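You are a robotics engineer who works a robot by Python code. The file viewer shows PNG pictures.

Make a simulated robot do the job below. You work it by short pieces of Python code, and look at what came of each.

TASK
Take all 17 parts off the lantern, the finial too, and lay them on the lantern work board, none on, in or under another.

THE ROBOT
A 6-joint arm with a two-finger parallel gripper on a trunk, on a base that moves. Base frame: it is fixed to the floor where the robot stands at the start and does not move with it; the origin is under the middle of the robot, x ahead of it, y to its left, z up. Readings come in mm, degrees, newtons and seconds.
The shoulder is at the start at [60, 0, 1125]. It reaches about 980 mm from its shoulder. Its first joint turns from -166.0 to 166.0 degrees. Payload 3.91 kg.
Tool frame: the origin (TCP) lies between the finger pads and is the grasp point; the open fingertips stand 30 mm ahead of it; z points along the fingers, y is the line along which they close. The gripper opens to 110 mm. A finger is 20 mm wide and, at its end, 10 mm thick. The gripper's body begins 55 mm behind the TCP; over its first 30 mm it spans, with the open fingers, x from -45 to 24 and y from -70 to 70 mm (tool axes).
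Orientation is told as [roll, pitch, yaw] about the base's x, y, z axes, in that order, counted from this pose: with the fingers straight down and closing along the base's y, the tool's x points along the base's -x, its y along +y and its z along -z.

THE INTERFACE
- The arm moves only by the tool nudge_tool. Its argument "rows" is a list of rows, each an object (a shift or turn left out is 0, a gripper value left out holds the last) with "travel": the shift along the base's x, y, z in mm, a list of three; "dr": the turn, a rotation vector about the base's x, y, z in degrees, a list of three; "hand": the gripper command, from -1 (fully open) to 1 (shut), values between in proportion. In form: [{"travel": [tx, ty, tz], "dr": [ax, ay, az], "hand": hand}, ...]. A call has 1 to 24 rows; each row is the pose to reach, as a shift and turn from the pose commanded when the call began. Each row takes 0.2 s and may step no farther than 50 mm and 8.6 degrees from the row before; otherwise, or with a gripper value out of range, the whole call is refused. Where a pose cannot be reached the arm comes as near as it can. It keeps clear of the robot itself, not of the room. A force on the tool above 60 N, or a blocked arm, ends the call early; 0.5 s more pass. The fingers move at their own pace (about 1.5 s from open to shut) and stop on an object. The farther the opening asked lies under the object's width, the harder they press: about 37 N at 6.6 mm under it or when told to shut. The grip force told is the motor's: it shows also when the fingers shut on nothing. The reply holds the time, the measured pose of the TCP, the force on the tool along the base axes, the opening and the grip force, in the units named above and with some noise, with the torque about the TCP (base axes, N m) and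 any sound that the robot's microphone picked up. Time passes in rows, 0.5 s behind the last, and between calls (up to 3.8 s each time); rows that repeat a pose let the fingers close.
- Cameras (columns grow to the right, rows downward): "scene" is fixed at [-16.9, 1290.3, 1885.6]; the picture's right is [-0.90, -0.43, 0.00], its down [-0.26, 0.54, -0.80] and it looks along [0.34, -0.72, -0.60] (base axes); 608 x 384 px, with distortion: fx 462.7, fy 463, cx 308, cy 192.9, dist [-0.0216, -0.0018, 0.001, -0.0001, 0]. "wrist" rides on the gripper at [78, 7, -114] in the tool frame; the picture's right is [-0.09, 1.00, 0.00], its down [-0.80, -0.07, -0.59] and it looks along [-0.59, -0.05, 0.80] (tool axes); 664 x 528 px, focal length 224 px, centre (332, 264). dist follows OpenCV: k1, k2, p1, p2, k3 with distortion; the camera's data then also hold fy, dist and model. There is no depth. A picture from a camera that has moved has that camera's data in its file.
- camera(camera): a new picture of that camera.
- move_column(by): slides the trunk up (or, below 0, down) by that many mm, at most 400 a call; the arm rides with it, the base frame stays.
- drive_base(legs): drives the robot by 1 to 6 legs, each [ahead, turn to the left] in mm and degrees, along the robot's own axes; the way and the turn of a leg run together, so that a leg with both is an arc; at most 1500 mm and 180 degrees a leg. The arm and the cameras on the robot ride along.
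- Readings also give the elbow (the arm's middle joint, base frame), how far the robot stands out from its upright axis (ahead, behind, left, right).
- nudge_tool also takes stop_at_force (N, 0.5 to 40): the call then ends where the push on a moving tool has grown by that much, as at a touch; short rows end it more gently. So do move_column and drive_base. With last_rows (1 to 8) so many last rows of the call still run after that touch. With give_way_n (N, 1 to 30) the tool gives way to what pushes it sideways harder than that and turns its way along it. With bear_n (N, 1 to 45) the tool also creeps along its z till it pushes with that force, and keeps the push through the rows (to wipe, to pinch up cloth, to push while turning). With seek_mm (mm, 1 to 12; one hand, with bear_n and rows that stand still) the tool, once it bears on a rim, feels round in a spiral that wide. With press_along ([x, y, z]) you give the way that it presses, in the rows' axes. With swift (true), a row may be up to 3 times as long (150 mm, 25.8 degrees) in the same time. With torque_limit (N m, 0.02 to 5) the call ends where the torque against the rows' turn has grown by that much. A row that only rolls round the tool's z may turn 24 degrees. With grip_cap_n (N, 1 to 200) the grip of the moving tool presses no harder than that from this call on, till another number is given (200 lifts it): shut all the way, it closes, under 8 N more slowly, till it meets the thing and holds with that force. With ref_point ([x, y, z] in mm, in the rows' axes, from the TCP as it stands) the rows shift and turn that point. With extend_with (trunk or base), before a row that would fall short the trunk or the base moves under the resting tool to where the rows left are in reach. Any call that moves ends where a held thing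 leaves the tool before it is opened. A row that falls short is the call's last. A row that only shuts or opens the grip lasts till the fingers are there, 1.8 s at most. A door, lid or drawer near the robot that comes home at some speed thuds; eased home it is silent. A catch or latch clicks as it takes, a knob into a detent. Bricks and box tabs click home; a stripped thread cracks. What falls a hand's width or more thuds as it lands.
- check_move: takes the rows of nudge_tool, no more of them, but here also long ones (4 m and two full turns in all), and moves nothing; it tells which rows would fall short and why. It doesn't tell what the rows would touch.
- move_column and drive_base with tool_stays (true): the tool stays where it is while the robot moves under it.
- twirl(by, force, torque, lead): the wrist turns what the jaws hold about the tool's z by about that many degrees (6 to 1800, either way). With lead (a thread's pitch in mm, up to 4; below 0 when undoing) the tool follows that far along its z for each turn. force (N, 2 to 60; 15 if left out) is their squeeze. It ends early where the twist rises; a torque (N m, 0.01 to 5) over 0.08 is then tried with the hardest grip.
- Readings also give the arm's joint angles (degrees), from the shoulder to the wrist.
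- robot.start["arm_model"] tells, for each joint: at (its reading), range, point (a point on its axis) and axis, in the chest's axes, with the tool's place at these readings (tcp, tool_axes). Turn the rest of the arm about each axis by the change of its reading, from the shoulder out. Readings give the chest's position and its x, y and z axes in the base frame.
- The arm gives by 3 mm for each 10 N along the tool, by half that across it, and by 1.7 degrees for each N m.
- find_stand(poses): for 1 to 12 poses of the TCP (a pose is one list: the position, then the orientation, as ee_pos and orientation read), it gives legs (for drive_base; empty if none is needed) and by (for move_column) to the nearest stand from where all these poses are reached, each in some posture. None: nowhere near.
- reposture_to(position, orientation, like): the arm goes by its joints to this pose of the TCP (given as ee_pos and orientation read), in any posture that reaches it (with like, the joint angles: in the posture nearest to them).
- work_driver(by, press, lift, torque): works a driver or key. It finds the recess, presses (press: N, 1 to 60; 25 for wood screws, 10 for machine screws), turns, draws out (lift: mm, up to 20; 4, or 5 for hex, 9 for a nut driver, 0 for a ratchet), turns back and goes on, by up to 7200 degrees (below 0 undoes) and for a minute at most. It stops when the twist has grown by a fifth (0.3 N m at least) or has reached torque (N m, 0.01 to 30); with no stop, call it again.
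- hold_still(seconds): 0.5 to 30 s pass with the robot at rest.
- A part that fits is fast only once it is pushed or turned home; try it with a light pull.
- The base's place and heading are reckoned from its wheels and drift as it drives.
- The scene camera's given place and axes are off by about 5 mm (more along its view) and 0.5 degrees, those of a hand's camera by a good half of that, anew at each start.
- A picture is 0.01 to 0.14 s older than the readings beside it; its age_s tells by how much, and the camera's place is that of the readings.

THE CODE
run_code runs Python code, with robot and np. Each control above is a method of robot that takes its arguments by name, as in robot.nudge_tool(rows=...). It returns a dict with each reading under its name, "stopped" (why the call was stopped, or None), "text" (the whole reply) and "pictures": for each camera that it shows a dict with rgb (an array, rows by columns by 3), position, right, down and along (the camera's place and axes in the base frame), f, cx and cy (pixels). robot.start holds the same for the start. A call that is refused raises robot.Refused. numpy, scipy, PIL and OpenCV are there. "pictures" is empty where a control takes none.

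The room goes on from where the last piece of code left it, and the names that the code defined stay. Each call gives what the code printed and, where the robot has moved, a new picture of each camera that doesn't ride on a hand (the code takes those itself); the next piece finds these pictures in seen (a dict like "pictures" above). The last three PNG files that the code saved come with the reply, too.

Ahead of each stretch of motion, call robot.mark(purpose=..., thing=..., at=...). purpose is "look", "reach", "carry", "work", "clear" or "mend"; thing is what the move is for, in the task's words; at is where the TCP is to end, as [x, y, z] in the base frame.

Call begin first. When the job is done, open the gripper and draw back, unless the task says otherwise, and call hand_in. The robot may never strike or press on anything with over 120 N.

Request:
begin()

```text
The code runs in /workdir/runs/start0.
time: 0.0
ee_pos: [412.1, 120.1, 1454.3]
orientation: [0.0, 0.0, 0.0]
wrist_force: [0.6, -0.7, -0.5]
ft_torque: [0.03, 0.0, 0.01]
grip_width: 110.0
gripper_force: 0.1
joint angles: [-18.8, -1.9, 0.0, 76.7, 0.0, 105.1, 18.8]
elbow: [82.9, 9.1, 1525.6]
trunk travel left (down, up): [-550.0, 60.0]
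robot x, y, heading: [-3.1, -1.8, 0.1]
stands out: [462.0, 260.0, 263.0, 263.0]
chest position: [0.3, 0.4, 1125.4]
chest axes: [[1.0, 0.0, 0.0], [0.0, 1.0, 0.0], [0.0, 0.0, 1.0]]
at 0 s; pictures: scene
```

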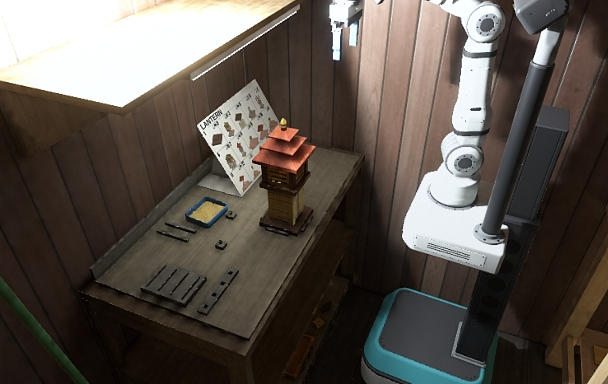

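```python
from PIL import Image
import cv2
print({k:v for k,v in robot.start.items() if k!='pictures'})
p=robot.start['pictures']['scene']
print({k:v for k,v in p.items() if k!='rgb'})
im=Image.fromarray(p['rgb']); im.crop((80,60,380,360)).resize((1200,1200),Image.LANCZOS).save('s0.png')
r=robot.camera(camera='wrist')
w=r['pictures']['wrist']
print({k:v for k,v in w.items() if k!='rgb'})
Image.fromarray(w['rgb']).resize((1328,1056),Image.LANCZOS).save('w0.png')
```

```text
{'stopped': None, 'text': 'time: 0.0\nee_pos: [412.1, 120.1, 1454.3]\norientation: [0.0, 0.0, 0.0]\nwrist_force: [0.6, -0.7, -0.5]\nft_torque: [0.03, 0.0, 0.01]\ngrip_width: 110.0\ngripper_force: 0.1\njoint angles: [-18.8, -1.9, 0.0, 76.7, 0.0, 105.1, 18.8]\nelbow: [82.9, 9.1, 1525.6]\ntrunk travel left (down, up): [-550.0, 60.0]\nrobot x, y, heading: [-3.1, -1.8, 0.1]\nstands out: [462.0, 260.0, 263.0, 263.0]\nchest position: [0.3, 0.4, 1125.4]\nchest axes: [[1.0, 0.0, 0.0], [0.0, 1.0, 0.0], [0.0, 0.0, 1.0]]', 'time': 0.0, 'ee_pos': [412.1, 120.1, 1454.3], 'orientation': [0.0, 0.0, 0.0], 'wrist_force': [0.6, -0.7, -0.5], 'ft_torque': [0.03, 0.0, 0.01], 'grip_width': 110.0, 'gripper_force': 0.1, 'joint angles': [-18.8, -1.9, 0.0, 76.7, 0.0, 105.1, 18.8], 'elbow': [82.9, 9.1, 1525.6], 'trunk travel left (down, up)': [-550.0, 60.0], 'robot x, y, heading': [-3.1, -1.8, 0.1], 'stands out': [462.0, 260.0, 263.0, 263.0], 'chest position': [0.3, 0.4, 1125.4], 'chest axes': [[1.0, 0.0, 0.0], [0.0, 1.0, 0.0], [0.0, 0.0, 1.0]], 'arm_model': {'at': [-18.84, -1.86, 0.0, 76.73, 0.0, 105.14, 18.84], 'range': [[-164.0, 164.0], [-84.0, 118.0], [0.0, 0.0], [2.0, 147.0], [-164.0, 164.0], [-115.0, 115.0], [-172.0, 172.0]], 'point': [[60.0, 0.0, -159.8], [59.9, 0.0, 0.2], [56.2, -1.3, 120.1], [83.4, 7.9, 401.2], [182.2,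 41.7, 468.6], [412.1, 120.1, 534.3], [412.1, 120.1, 464.3]], 'axis': [[0.0, 0.0, -1.0], [-0.3229, 0.9464, 0.0], [0.0, 0.0, 0.0], [-0.3229, 0.9464, 0.0], [0.9136, 0.3117, 0.2611], [-0.3229, 0.9464, 0.0], [0.0, 0.0, -1.0]], 'slides': [False, False, False, False, False, False, False], 'tcp': [412.1, 120.1, 329.3], 'tool_axes': [[-1.0, 0.0, 0.0], [0.0, 1.0, 0.0], [0.0, 0.0, -1.0]]}}
{'position': array([ -16.9, 1290.3, 1885.6]), 'right': array([-0.9046, -0.4262,  0.    ]), 'down': array([-0.2563,  0.544 , -0.799 ]), 'along': array([ 0.3405, -0.7228, -0.6014]), 'f': 462.7, 'cx': 308.0, 'cy': 192.9, 'fy': 463.0, 'dist': array([-0.0216, -0.0018,  0.001 , -0.0001,  0.    ]), 'model': 'radial', 'age_s': 0.114}
{'position': array([ 332.9,  126.2, 1567.5]), 'right': array([ 8.760e-02,  9.961e-01, -6.000e-04]), 'down': array([ 0.8008, -0.0701,  0.5948]), 'along': array([ 0.5925, -0.0526, -0.8039]), 'f': 223.9, 'cx': 332.0, 'cy': 264.0, 'age_s': 0.083}
at 0 s; pictures: s0.png, w0.png
```

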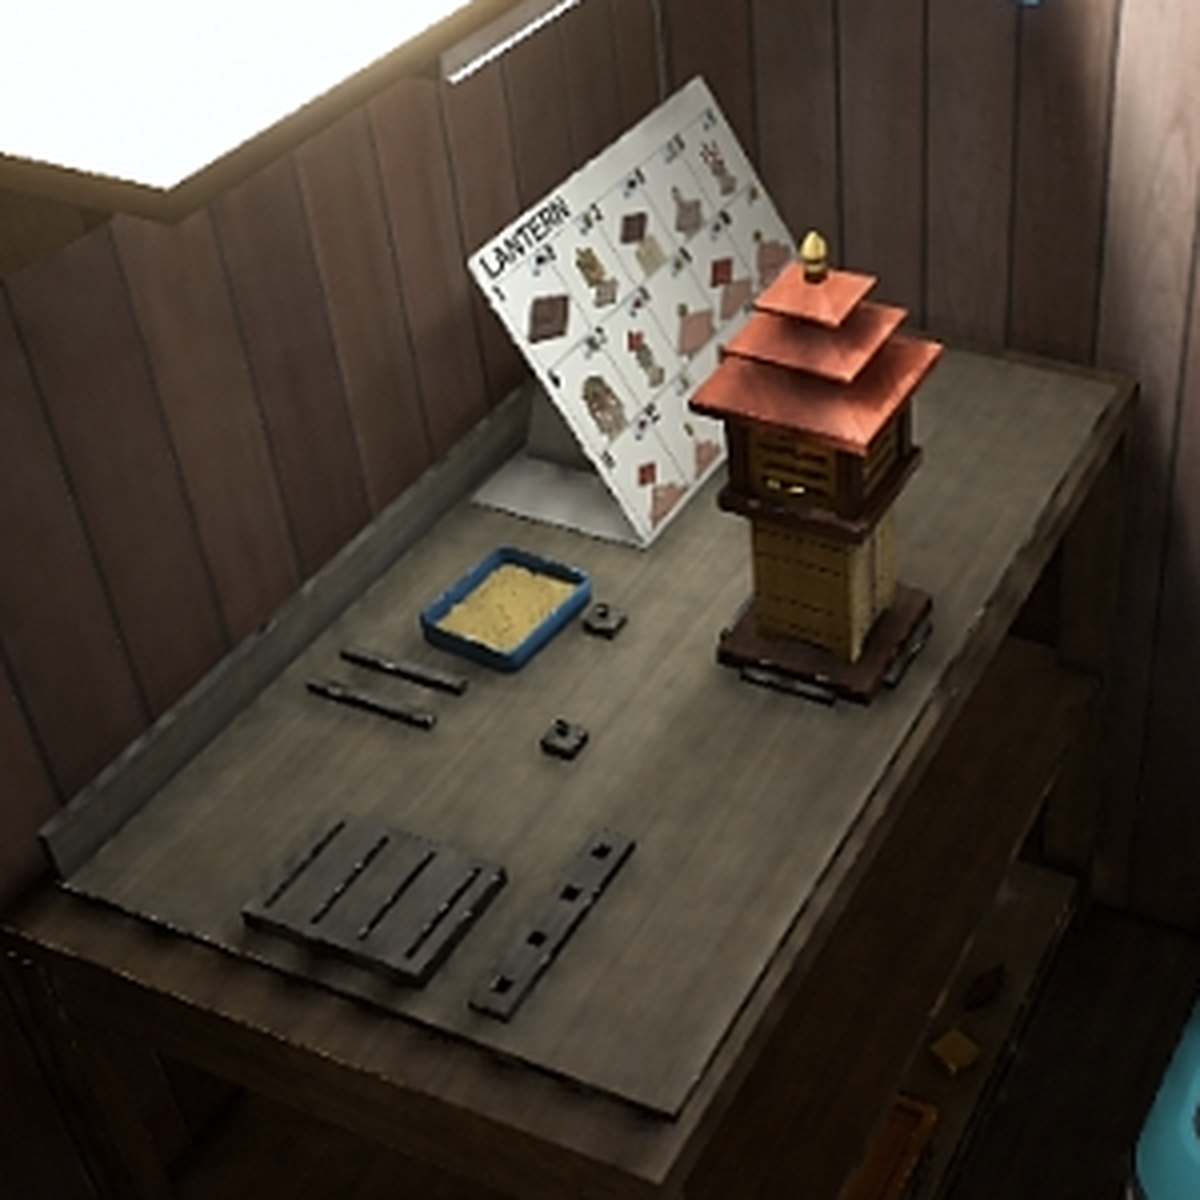

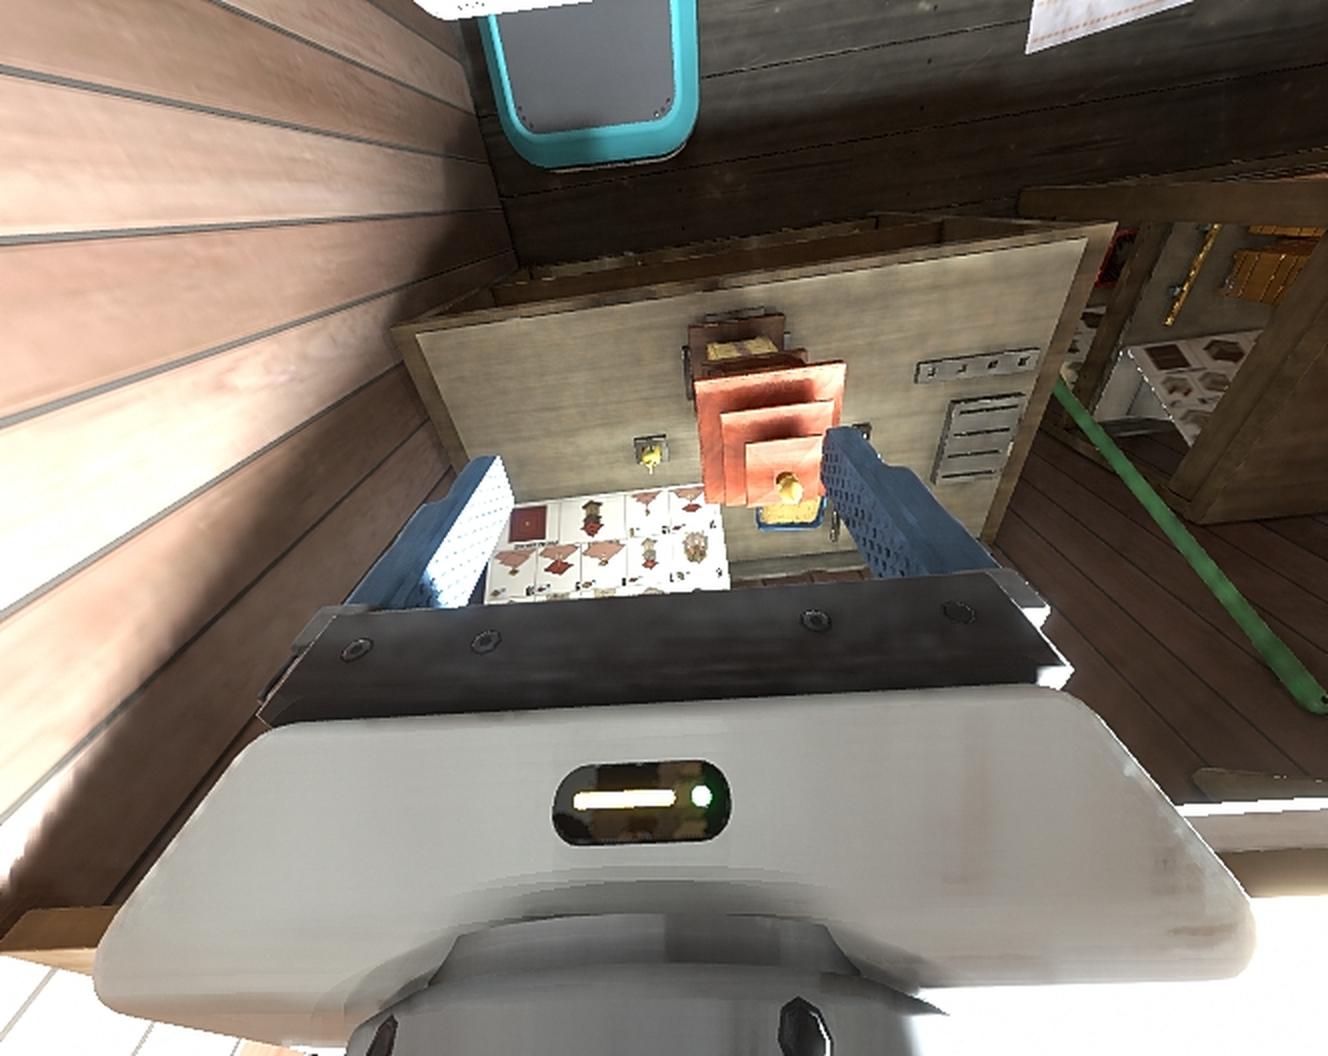

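```python
from scipy.spatial.transform import Rotation as Rot
def grab(cam,n=1):
    ps=[robot.camera(camera=cam)['pictures'][cam] for _ in range(n)]
    p=dict(ps[-1]); p['rgb']=np.mean([q['rgb'].astype(float) for q in ps],0).round().astype(np.uint8)
    for k in ['position','right','down','along']:
        p[k]=np.mean([np.array(q[k],float) for q in ps],0)
    return p
def KD(p):
    K=np.array([[p['f'],0,p['cx']],[0,p.get('fy',p['f']),p['cy']],[0,0,1.]])
    return K,np.array(p.get('dist',[0,0,0,0,0]),float)
def Rc(p):
    R=np.array([p['right'],p['down'],p['along']],float)
    u,s,v=np.linalg.svd(R); return u@v
def proj(p,X):
    X=np.atleast_2d(np.array(X,float)); K,D=KD(p)
    Xc=(X-p['position'])@Rc(p).T
    uv,_=cv2.projectPoints(Xc,np.zeros(3),np.zeros(3),K,D)
    return uv.reshape(-1,2)
def ray(p,uv):
    K,D=KD(p)
    n=cv2.undistortPoints(np.array(uv,float).reshape(1,1,2),K,D).ravel()
    d=Rc(p).T@np.array([n[0],n[1],1]); return d/np.linalg.norm(d)
def atz(p,uv,z):
    d=ray(p,uv); o=np.array(p['position'],float); return o+d*(z-o[2])/d[2]
def tri(*obs):
    A=np.zeros((3,3));b=np.zeros(3)
    for p,uv in obs:
        d=ray(p,uv);M=np.eye(3)-np.outer(d,d);A+=M;b+=M@p['position']
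    X=np.linalg.solve(A,b)
    return X.round(1),[ (proj(p,X)[0]-uv).round(1) for p,uv in obs]
from PIL import ImageDraw
def crop(p,box,name,S=None,gamma=1.0,grid=True,rot=False,pts=None,lines=None):
    x0,y0,x1,y1=box
    if S is None: S=max(1,int(1200/max(x1-x0,y1-y0)))
    a=(255*(p['rgb']/255.)**gamma).astype(np.uint8)
    im=Image.fromarray(a).crop(box).resize(((x1-x0)*S,(y1-y0)*S),Image.BICUBIC)
    d=ImageDraw.Draw(im)
    f=lambda u,v:((u-x0+.5)*S,(v-y0+.5)*S)
    if grid:
        st=10 if S>=5 else (20 if S>=3 else 50)
        for u in range(-(-x0//st)*st,x1,st):
            X=f(u,0)[0]; d.line([X,0,X,8],fill=(0,255,0)); d.text((X+2,8),str(u),fill=(0,255,0))
        for v in range(-(-y0//st)*st,y1,st):
            Y=f(0,v)[1]; d.line([0,Y,8,Y],fill=(0,255,0)); d.text((10,Y-5),str(v),fill=(0,255,0))
        for u in range(-(-x0//st)*st,x1,st):
            for v in range(-(-y0//st)*st,y1,st):
                X,Y=f(u,v); d.point([X,Y],fill=(0,255,0)); d.point([X+1,Y],fill=(0,255,0))
    if pts is not None:
        for u,v in proj(p,pts):
            X,Y=f(u,v); d.ellipse([X-3,Y-3,X+3,Y+3],outline=(0,255,255))
    if lines is not None:
        for L in lines:
            q=[f(u,v) for u,v in proj(p,L)]; d.line(q,fill=(0,255,255))
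    if rot: im=im.rotate(180)
    im.save(name)
S0=grab('scene',8); W0=grab('wrist',8)
crop(S0,(230,105,340,245),'a.png',gamma=0.6)
crop(W0,(230,140,450,310),'b.png',gamma=0.9)
crop(S0,(190,70,290,200),'c.png',gamma=1)
```

```text
at 0 s; pictures: a.png, b.png, c.png
```

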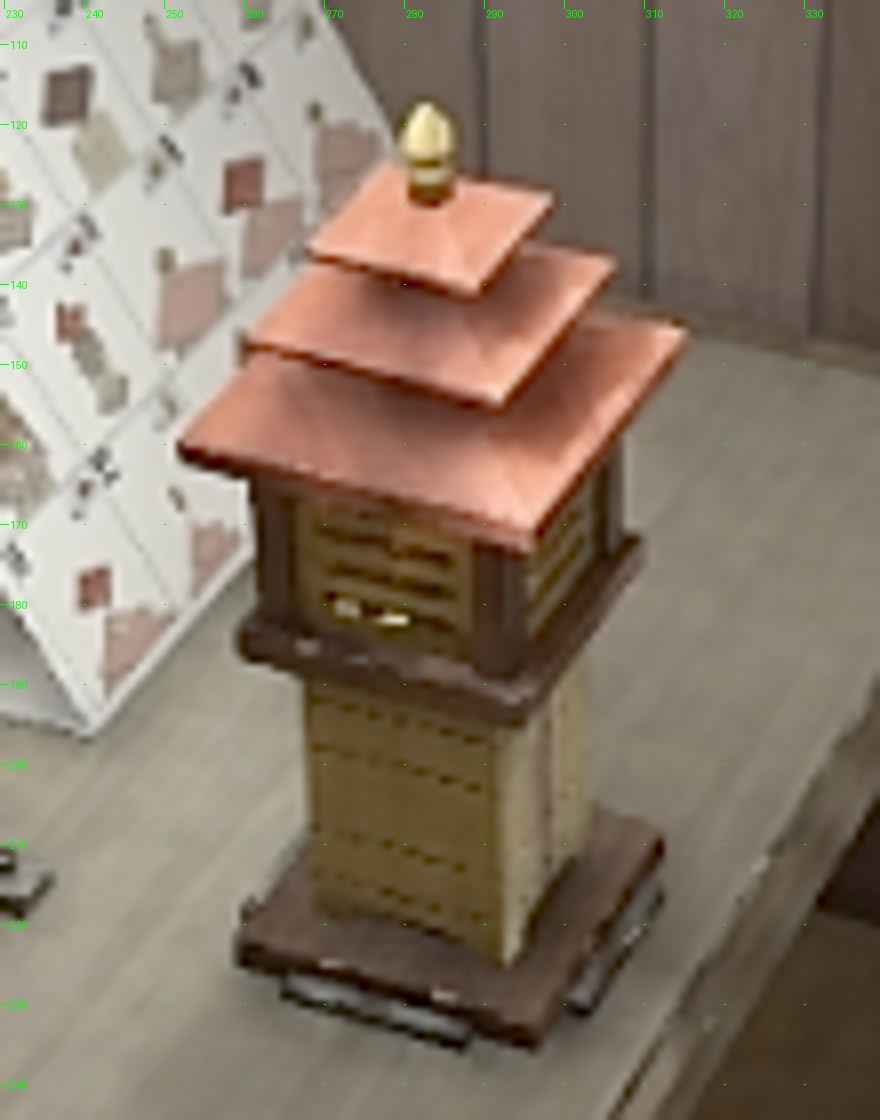

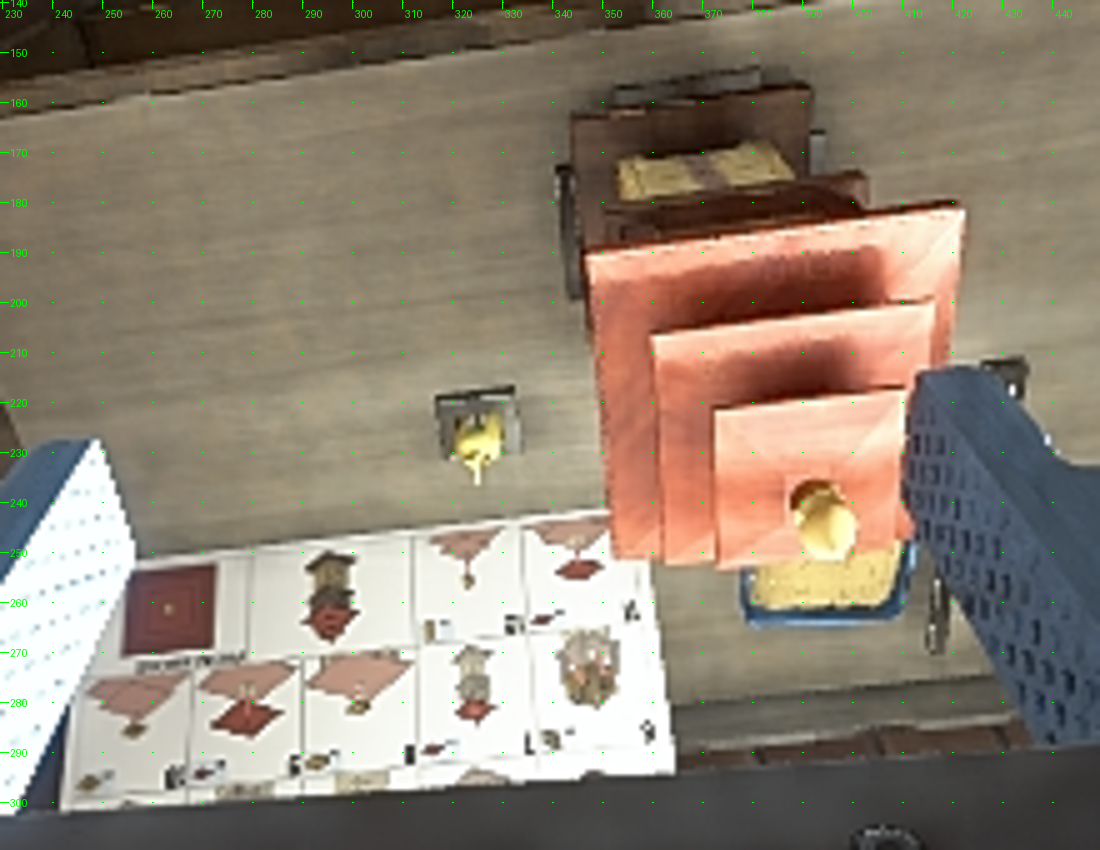

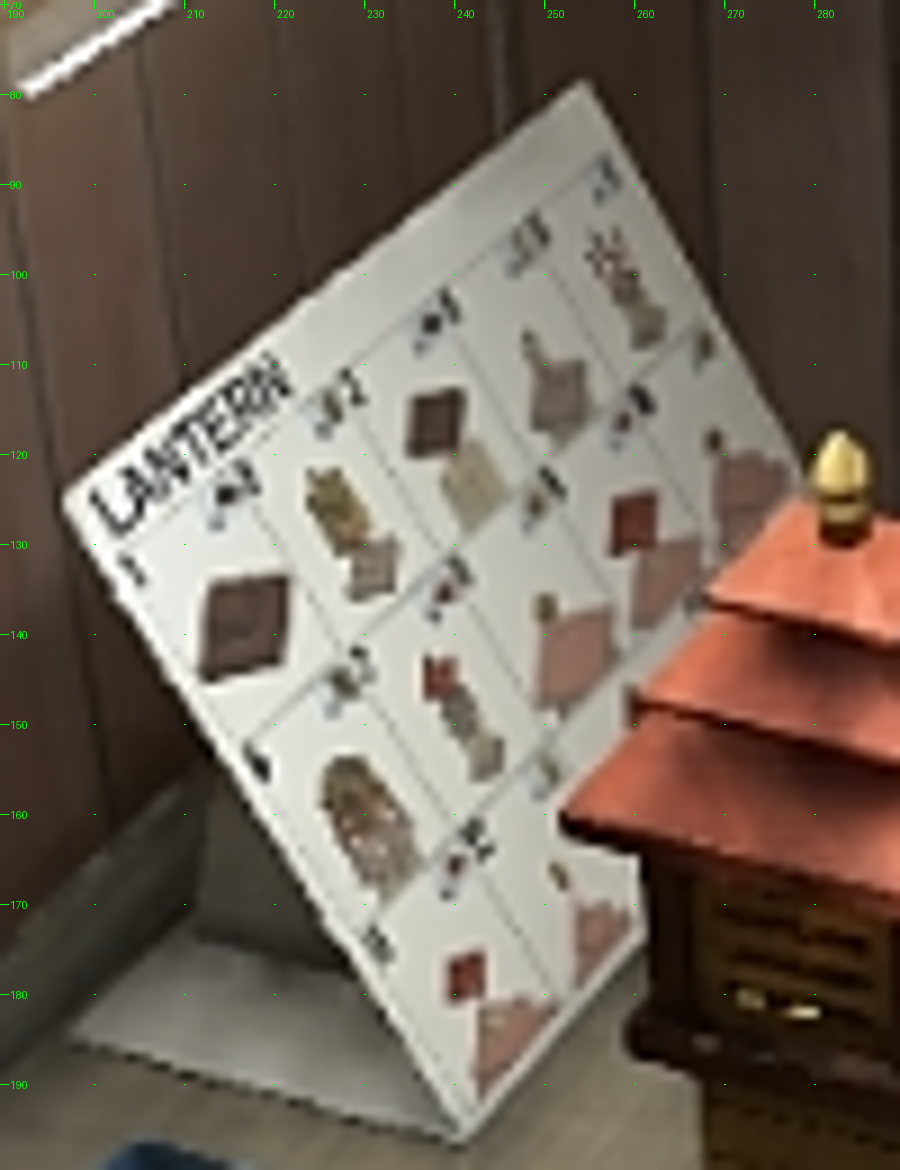

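```python
def T(n,a,b): print(n,*tri((S0,a),(W0,b)))
T('finial tip',(282.8,117.3),(395.5,247))
T('r3 near-left(+y,-x)',(289,141),(410.3,217.2))
T('r3 (-y,-x)',(298.5,128.8),(372.3,221.3))
T('r2 (+y,-x)',(292.3,154.8),(416.3,200.3))
T('r2 (-y,-x)',(306.3,137),(359.8,206.8))
T('r1 (+y,-x)',(295.5,172.5),(422.5,181))
T('r1 (-y,-x)',(315.3,145.5),(347,190.5))
T('base (+y,-x)',(296.5,232.5),(391.5,157))
T('base (-y,-x)',(312.3,209),(343.8,163))
T('deck (+y,-x)',(295,191.5),(402,174.5))
crop(S0,(70,170,290,350),'a.png',gamma=0.7)
crop(W0,(400,100,570,290),'b.png',gamma=0.8)
crop(W0,(180,100,400,310),'c.png',gamma=0.8)
```

```text
finial tip [ 559.8  219.6 1240.9] [array([2.9, 2.3]), array([1.1, 6.1])]
r3 near-left(+y,-x) [ 525.7  254.3 1191. ] [array([2.1, 1.3]), array([0.7, 3.9])]
r3 (-y,-x) [ 527.3  185.  1195.4] [array([2.5, 1.5]), array([1. , 4.7])]
r2 (+y,-x) [ 506.9  271.9 1159.3] [array([2.1, 1.1]), array([0.6, 3.6])]
r2 (-y,-x) [ 510.7  165.7 1161.9] [array([2.3, 1.2]), array([1. , 4.2])]
r1 (+y,-x) [ 485.8  293.9 1116.8] [array([2.2, 1. ]), array([0.6, 3.7])]
r1 (-y,-x) [ 489.4  144.3 1126. ] [array([2.3, 1. ]), array([1.1, 4. ])]
base (+y,-x) [489.5 285.  874.1] [array([2.4, 0.8]), array([0.6, 3. ])]
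base (-y,-x) [494.9 148.9 871. ] [array([2.4, 0.7]), array([0.9, 3.1])]
deck (+y,-x) [ 496.   276.3 1031.8] [array([2.6, 1.1]), array([0.8, 3.9])]
at 0 s; pictures: a.png, b.png, c.png
```

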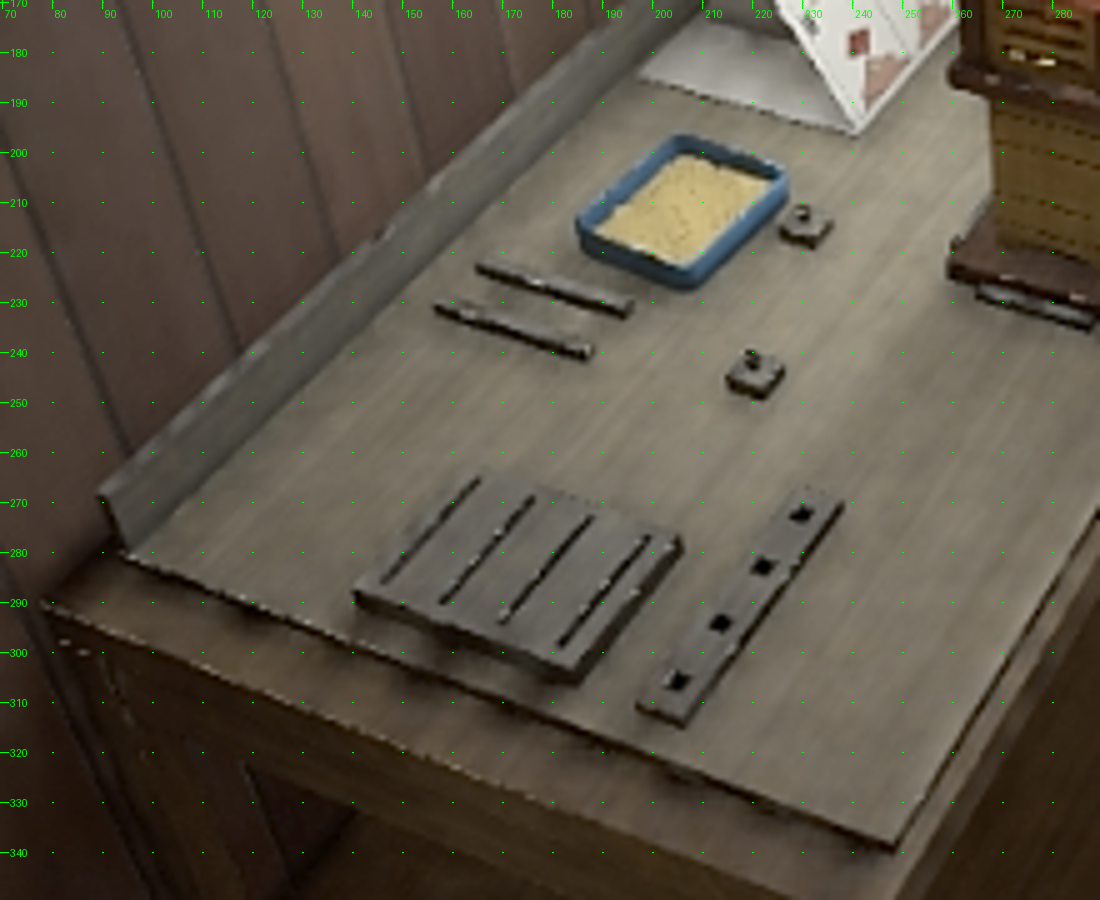

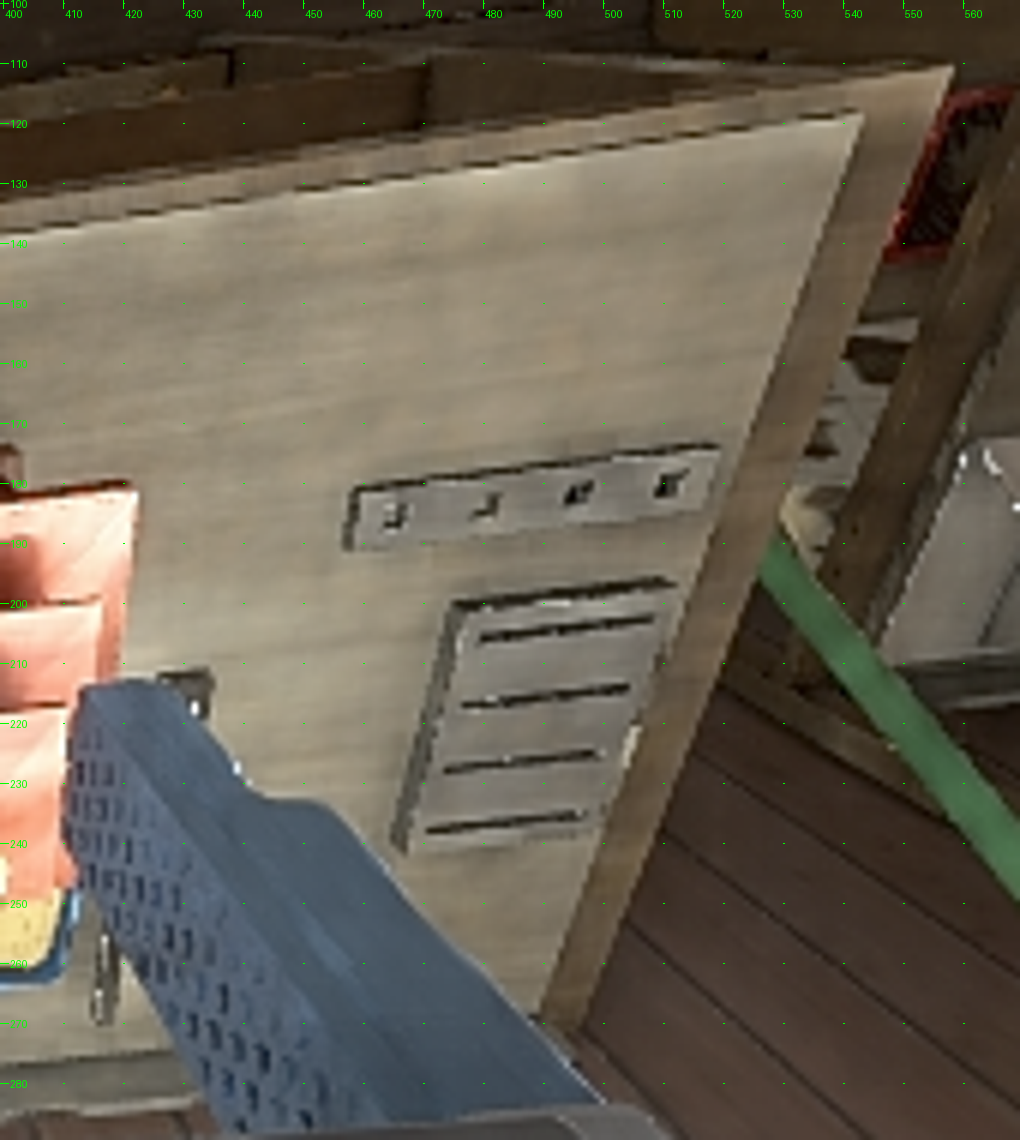

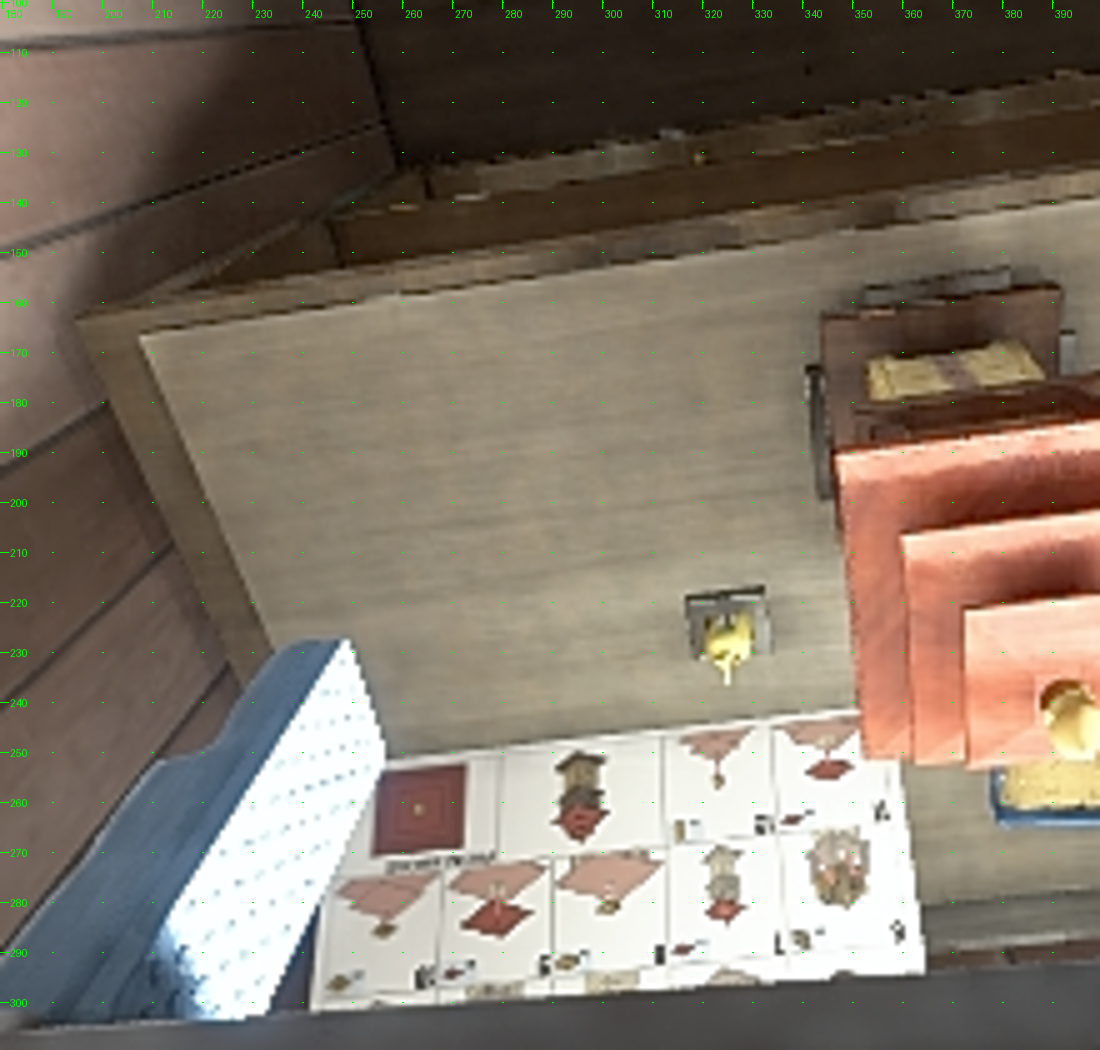

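```python
T('board near-left',(248,338),(543.3,118.5))
T('table near-left',(245,355),(558,110.7))
T('board near-right',(358,156),(207.5,167))
for i,(a,b) in enumerate([((229.8,272.3),(465.3,185.5)),((222.2,282.8),(480.3,183.7)),((213.8,294),(495.8,181.8)),((205.2,305.8),(511,180.2))]): T('hole%d'%i,a,b)
T('slot0 a',(199,277),(479.5,205.8)); T('slot0 b',(181.5,298),(508,202.5))
T('slot3 a',(165,265.5),(470.5,237.8)); T('slot3 b',(146,286),(496,235.2))
for n,uv in dict(board_farleft=(94,281),tray1=(207,227),tray2=(185,218),tray3=(227,207),peg1=(220.5,246),peg2=(230.5,216),rail1a=(157,232),rail1b=(188,241),rail2a=(165,224),rail2b=(196,232),chart_fl=(240.5,196),chart_bl=(197,185.5)).items():
    print(n,atz(S0,uv,855).round())
for n,uv in dict(holder=(325,224),chart_fr=(256,251),chart_fl=(351,241.5),nr=(207.5,167),nl=(543.3,118.5),tray=(379,262),tray2=(410,262)).items():
    print(n,atz(W0,uv,855).round())
```

```text
board near-left [432.7 688.6 853.8] [array([2.6, 1. ]), array([0., 3.])]
table near-left [418.9 728.8 841.6] [array([2.5, 0.9]), array([-0.1,  2.8])]
board near-right [ 472.2 -251.2  867.1] [array([2.4, 0.2]), array([2.2, 3.2])]
hole0 [594.3 521.5 865.3] [array([2.6, 1.3]), array([0.4, 2.8])]
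hole1 [592.1 566.  865.4] [array([2.5, 1.3]), array([0.3, 2.7])]
hole2 [590.2 611.7 865.5] [array([2.5, 1.3]), array([0.3, 2.7])]
hole3 [588.8 656.6 864.9] [array([2.4, 1.3]), array([0.2, 2.5])]
slot0 a [662.5 581.2 871.6] [array([2.4, 1.4]), array([0.3, 2.5])]
slot0 b [658.5 668.2 873.4] [array([2.6, 1.5]), array([0.3, 2.6])]
slot3 a [783.9 586.6 869.9] [array([2.2, 1.6]), array([0.4, 2.2])]
slot3 b [781.3 674.6 869.3] [array([2.3, 1.7]), array([0.4, 2.3])]
board_farleft [956. 715. 855.]
tray1 [794. 370. 855.]
tray2 [890. 363. 855.]
tray3 [792. 250. 855.]
peg1 [700. 428. 855.]
peg2 [753. 287. 855.]
rail1a [930. 462. 855.]
rail1b [809. 454. 855.]
rail2a [932. 418. 855.]
rail2b [812. 407. 855.]
chart_fl [783. 174. 855.]
chart_bl [967. 189. 855.]
holder [683.  70. 855.]
chart_fr [ 772. -202.  855.]
chart_fl [761. 158. 855.]
nr [ 465. -261.  855.]
nl [425. 684. 855.]
tray [864. 265. 855.]
tray2 [875. 386. 855.]
at 0 s; pictures: none, as the robot has not moved
```

```python
crop(S0,(0,0,400,200),'a.png',gamma=1)
crop(W0,(480,340,664,528),'b.png',gamma=1)
crop(W0,(0,340,184,528),'c.png',gamma=1)
```

```text
at 0 s; pictures: a.png, b.png, c.png
```

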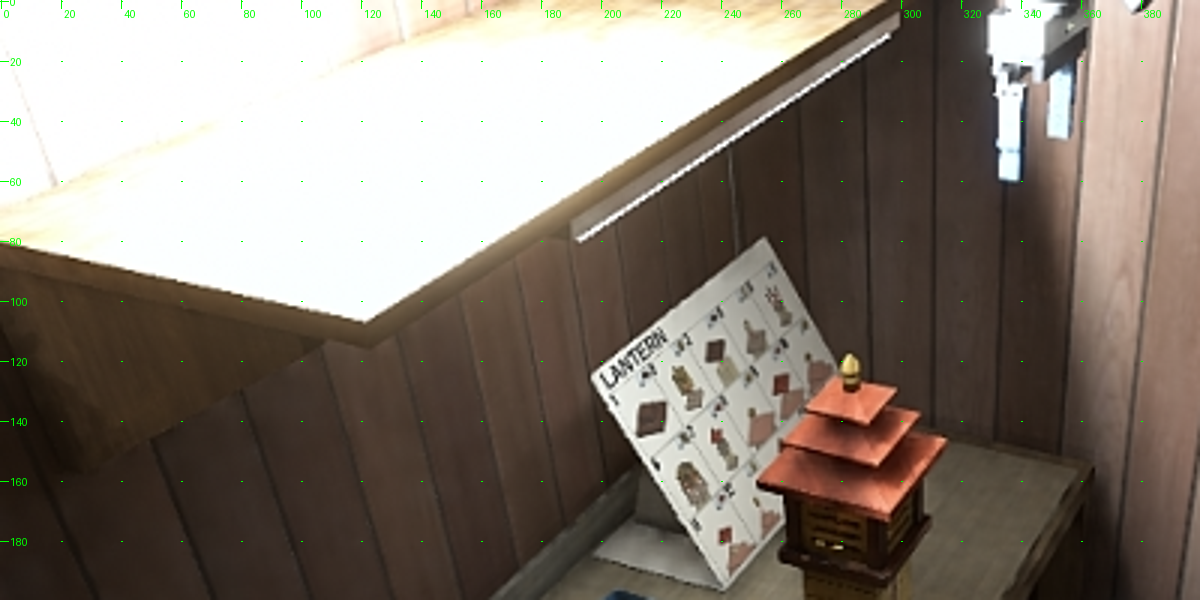

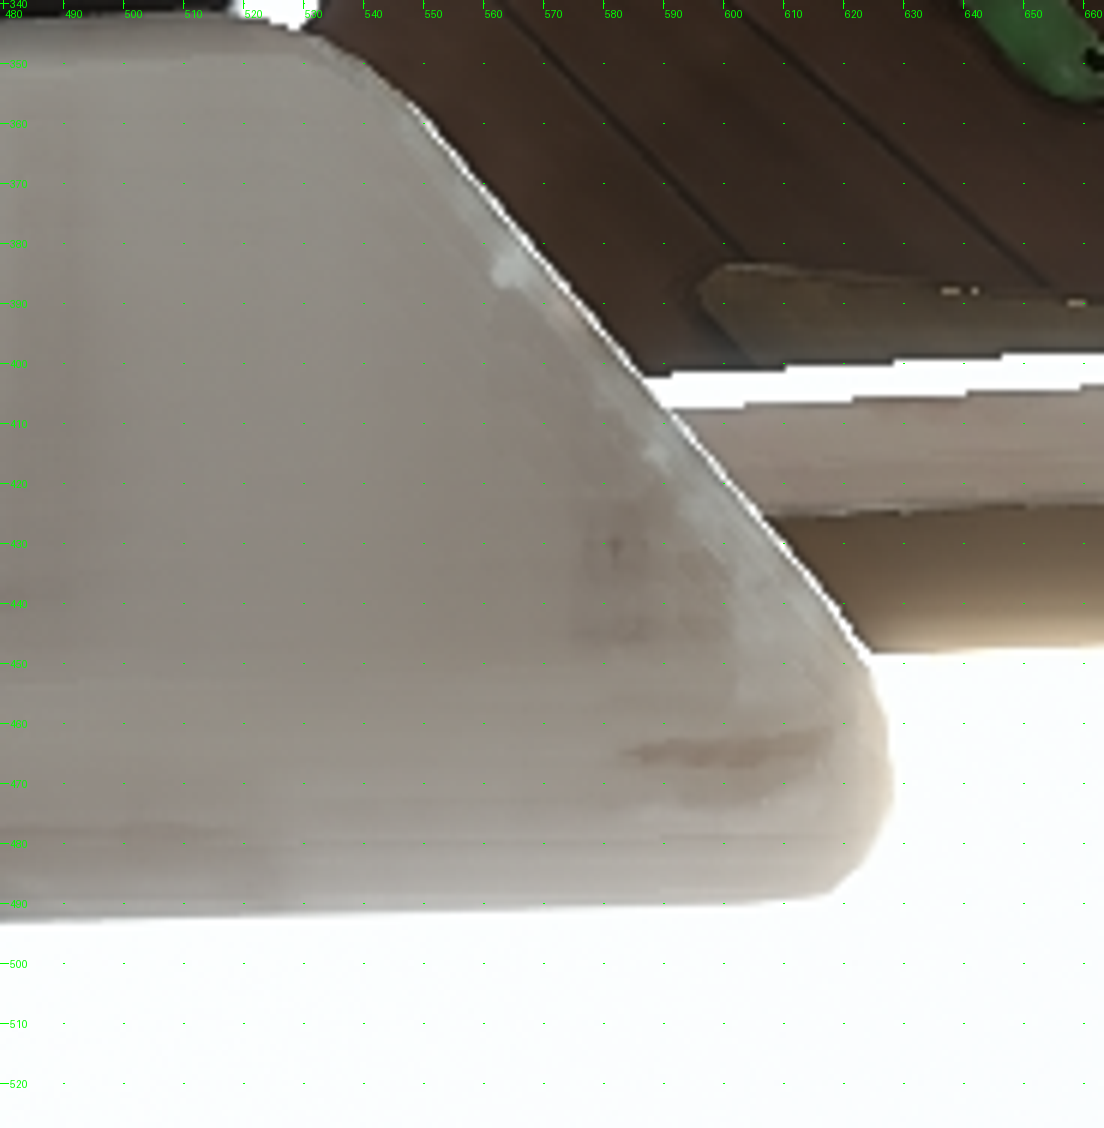

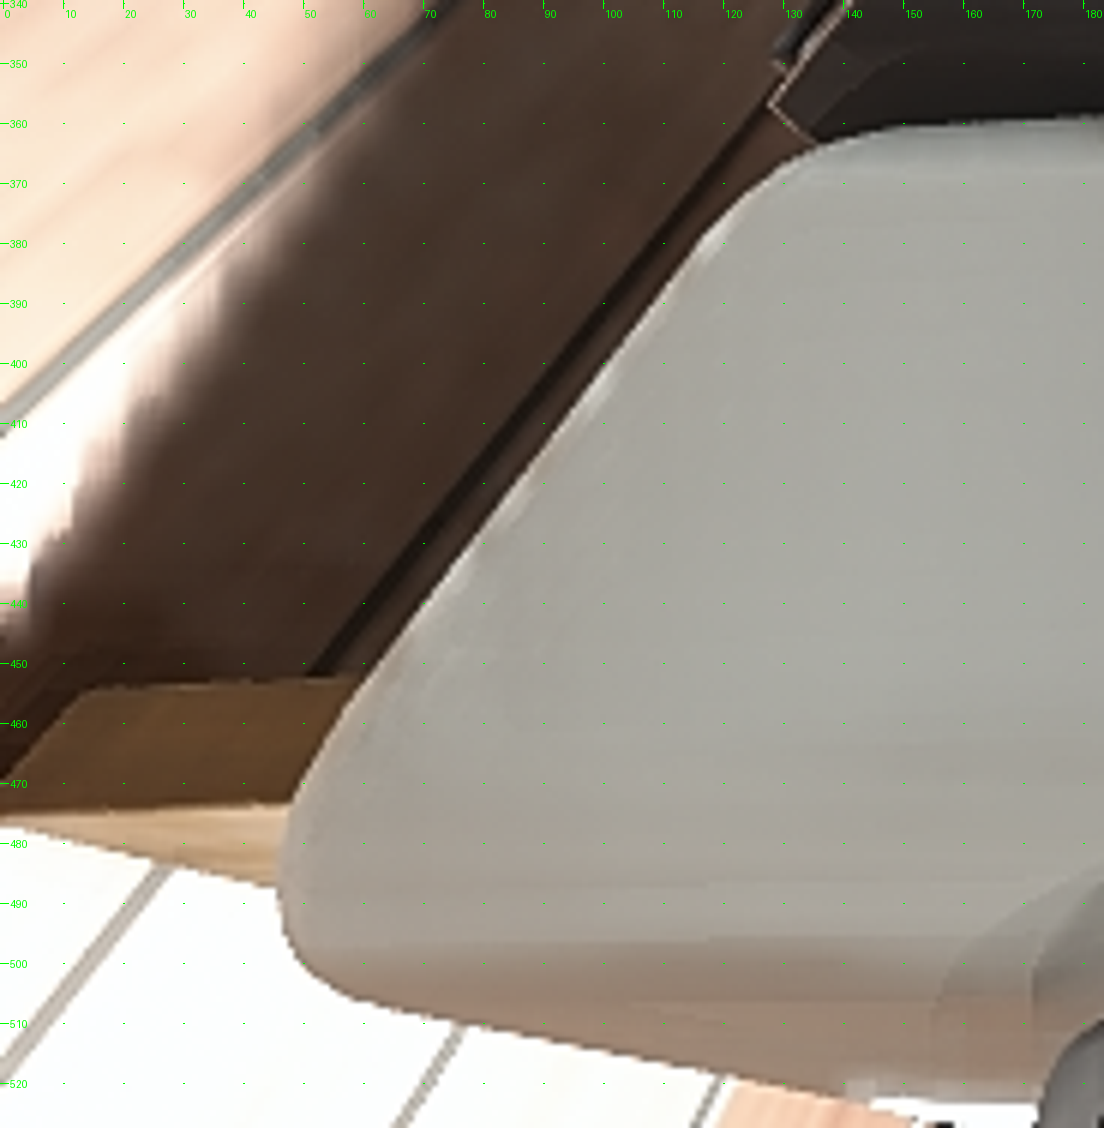

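```python
def plane(p,a,b):
    n=np.cross(ray(p,a),ray(p,b)); return n/np.linalg.norm(n),np.array(p['position'])
def hit(p,uv,pl):
    n,o=pl; d=ray(p,uv); c=np.array(p['position']); return c+d*((o-c)@n)/(d@n)
pl=plane(W0,(630,448),(20,474.5))
for uv in [(122,107),(200,57.5),(290,1)]: print('shelf top edge',hit(S0,uv,pl).round())
pl=plane(W0,(630,424.5),(20,453.5))
for uv in [(124,115),(180,80)]: print('shelf low edge',hit(S0,uv,pl).round())
pl=plane(W0,(590,402),(660,398.3))
for uv in [(193,80),(296,12.5)]: print('bar low edge',hit(S0,uv,pl).round())
print(proj(S0,[[412,120+60,1424],[412,120-60,1424]]))
```

```text
shelf top edge [ 639.  723. 1492.]
shelf top edge [ 656.  451. 1492.]
shelf top edge [ 689.  -73. 1493.]
shelf low edge [ 646.  717. 1471.]
shelf low edge [ 649.  539. 1473.]
bar low edge [ 670.  472. 1443.]
bar low edge [ 695. -127. 1443.]
[[340.0713761   62.92674092]
 [355.90340089  48.64813802]]
at 0 s; pictures: none, as the robot has not moved
```

```python
from scipy.spatial.transform import Slerp
R0=np.diag([-1.,1,-1])
def ORI(roll=0,pitch=0,yaw=0): return Rot.from_euler('xyz',[roll,pitch,yaw],degrees=True)
def H(w): return float(np.clip(1-2*w/110.,-1,1))
class St: pass
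st=St(); st.p=np.array(robot.start['ee_pos'],float); st.R=ORI(); st.h=-1.; st.last=robot.start
def brief(r):
    print('t',r['time'],'pos',r['ee_pos'],'ori',r['orientation'],'F',r['wrist_force'],'Tq',r['ft_torque'],'w',r['grip_width'],'gf',r['gripper_force'],'stop',r['stopped'])
    known=('time','ee_pos','orientation','wrist_force','ft_torque','grip_width','gripper_force','elbow','robot x','stands out','chest','at ')
    print('   '+' | '.join(l for l in r['text'].split('\n') if not l.startswith(known)))
def plan(wps,blend=25,ease=True):
    # wps: dicts p, R, h (hand), v (mm per row on the way to it)
    P=[st.p.copy()];Rs=[st.R];Hs=[st.h];V=[]
    for w in wps:
        P.append(np.array(w.get('p',P[-1]),float));Rs.append(w.get('R',Rs[-1]));Hs.append(w.get('h',Hs[-1]));V.append(w.get('v',45))
    n=len(V); N=120
    pos=[];rot=[];hh=[];vv=[]
    for i in range(n):
        s=np.linspace(0,1,N,endpoint=False)
        pos.append(P[i]+np.outer(s,P[i+1]-P[i])); rv=(Rs[i+1]*Rs[i].inv()).as_rotvec()
        rot.append((Rot.from_rotvec(np.outer(s,rv))*Rs[i]).as_quat()); hh.append(Hs[i]+s*(Hs[i+1]-Hs[i])); vv.append(np.full(N,float(V[i])))
    pos=np.vstack(pos+[P[-1][None]]);rot=Rot.from_quat(np.vstack(rot+[Rs[-1].as_quat()[None]]));hh=np.r_[np.concatenate(hh),Hs[-1]];vv=np.concatenate(vv)
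    for i in range(1,n):
        la=np.linalg.norm(P[i]-P[i-1]);lb=np.linalg.norm(P[i+1]-P[i]); b=min(wps[i-1].get('b',blend),la*.48,lb*.48)
        if b<.5: continue
        ka=int(N*b/la);kb=int(N*b/lb)
        if ka<1 or kb<1: continue
        A=pos[i*N-ka].copy();B=pos[i*N+kb].copy()
        t=np.r_[np.linspace(0,.5,ka,endpoint=False),np.linspace(.5,1,kb+1)][:,None]
        pos[i*N-ka:i*N+kb+1]=(1-t)**2*A+2*t*(1-t)*P[i]+t**2*B
    ds=np.linalg.norm(np.diff(pos,axis=0),axis=1); da=np.degrees((rot[1:]*rot[:-1].inv()).magnitude())
    e=np.maximum(np.maximum(ds/vv,da/8.0),1e-6); E=np.r_[0,np.cumsum(e)]; tot=E[-1]
    m=max(1,int(np.ceil(tot+(1.0 if ease and tot>1.5 else 0))))
    w=np.ones(m)
    if ease and m>=3: w[0]=w[-1]=.5
    u=np.cumsum(w)/w.sum()*tot
    idx=np.interp(u,E,np.arange(len(E)))
    sl=Slerp(np.arange(len(E)),rot)
    return [(np.array([np.interp(k,np.arange(len(E)),pos[:,j]) for j in range(3)]),sl(min(k,len(E)-1)),float(np.interp(k,np.arange(len(E)),hh))) for k in idx]
def torows(seq):
    return [dict(travel=[round(float(x),2) for x in p-st.p],dr=[round(float(x),3) for x in (R*st.R.inv()).as_rotvec(degrees=True)],hand=round(h,4)) for p,R,h in seq]
def sync(r):
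    st.p=np.array(r['ee_pos'],float); st.R=ORI(*r['orientation'])
def run(seq,quiet=False,**kw):
    while seq:
        part,seq=seq[:24],seq[24:]
        r=robot.nudge_tool(rows=torows(part),**kw); st.last=r
        st.p,st.R,st.h=part[-1][0].copy(),part[-1][1],part[-1][2]
        if r['stopped'] or any(k in kw for k in('bear_n','give_way_n')):
            sync(r); break
    if not quiet: brief(r)
    return r
def go(*wps,blend=25,ease=True,hold=0,**kw):
    seq=plan(list(wps),blend,ease); seq+= [seq[-1]]*hold
    return run(seq,**kw)
def chk(*wps):
    seq=plan(list(wps)); k=max(1,int(np.ceil(len(seq)/24)))
    s=seq[::-1][::k][::-1]
    r=robot.check_move(rows=torows(s)); print(r['text'])
def grip(h,**kw): return run([(st.p.copy(),st.R,h)],**kw)
def mark(purpose,thing,at): robot.mark(purpose=purpose,thing=thing,at=[round(float(x),1) for x in at])
W={}
def look(name,n=4):
    ps=[robot.camera(camera='wrist') for _ in range(n)]
    p=dict(ps[-1]['pictures']['wrist']); p['rgb']=np.mean([q['pictures']['wrist']['rgb'].astype(float) for q in ps],0).round().astype(np.uint8)
    for k in ['position','right','down','along']: p[k]=np.mean([np.array(q['pictures']['wrist'][k],float) for q in ps],0)
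    W[name]=p; p['keys']=list(ps[-1].keys()); p['ee']=np.array(st.last['ee_pos']); p['ori']=st.last['orientation']; return p
W['0']=W0
tgt=[556,219,1305]
chk(dict(p=tgt,R=ORI(yaw=2)))
mark('reach','finial',tgt)
go(dict(p=[530,205,1365],R=ORI(yaw=2),h=H(60)),dict(p=tgt,h=H(56),v=30))
p=look('1'); print(p['keys'])
crop(p,(0,0,664,528),'a.png',S=2); crop(p,(230,100,430,310),'b.png')
```

```text
every row is in reach
t 2.1 pos [556.7, 219.3, 1304.1] ori [-0.1, -0.2, 1.9] F [-0.1, -0.7, 0.2] Tq [-0.01, -0.03, 0.02] w 55.8 gf 0.1 stop None
   joint angles: [-23.9, 19.7, 0.0, 73.0, -0.2, 87.2, 22.0] | joints allow a turn about the tool's z of: [150.0, -190.0] | trunk travel left (down, up): [-550.0, 60.0]
['stopped', 'text', 'taken', 'pictures']
at 2 s; pictures: scene, a.png, b.png
```

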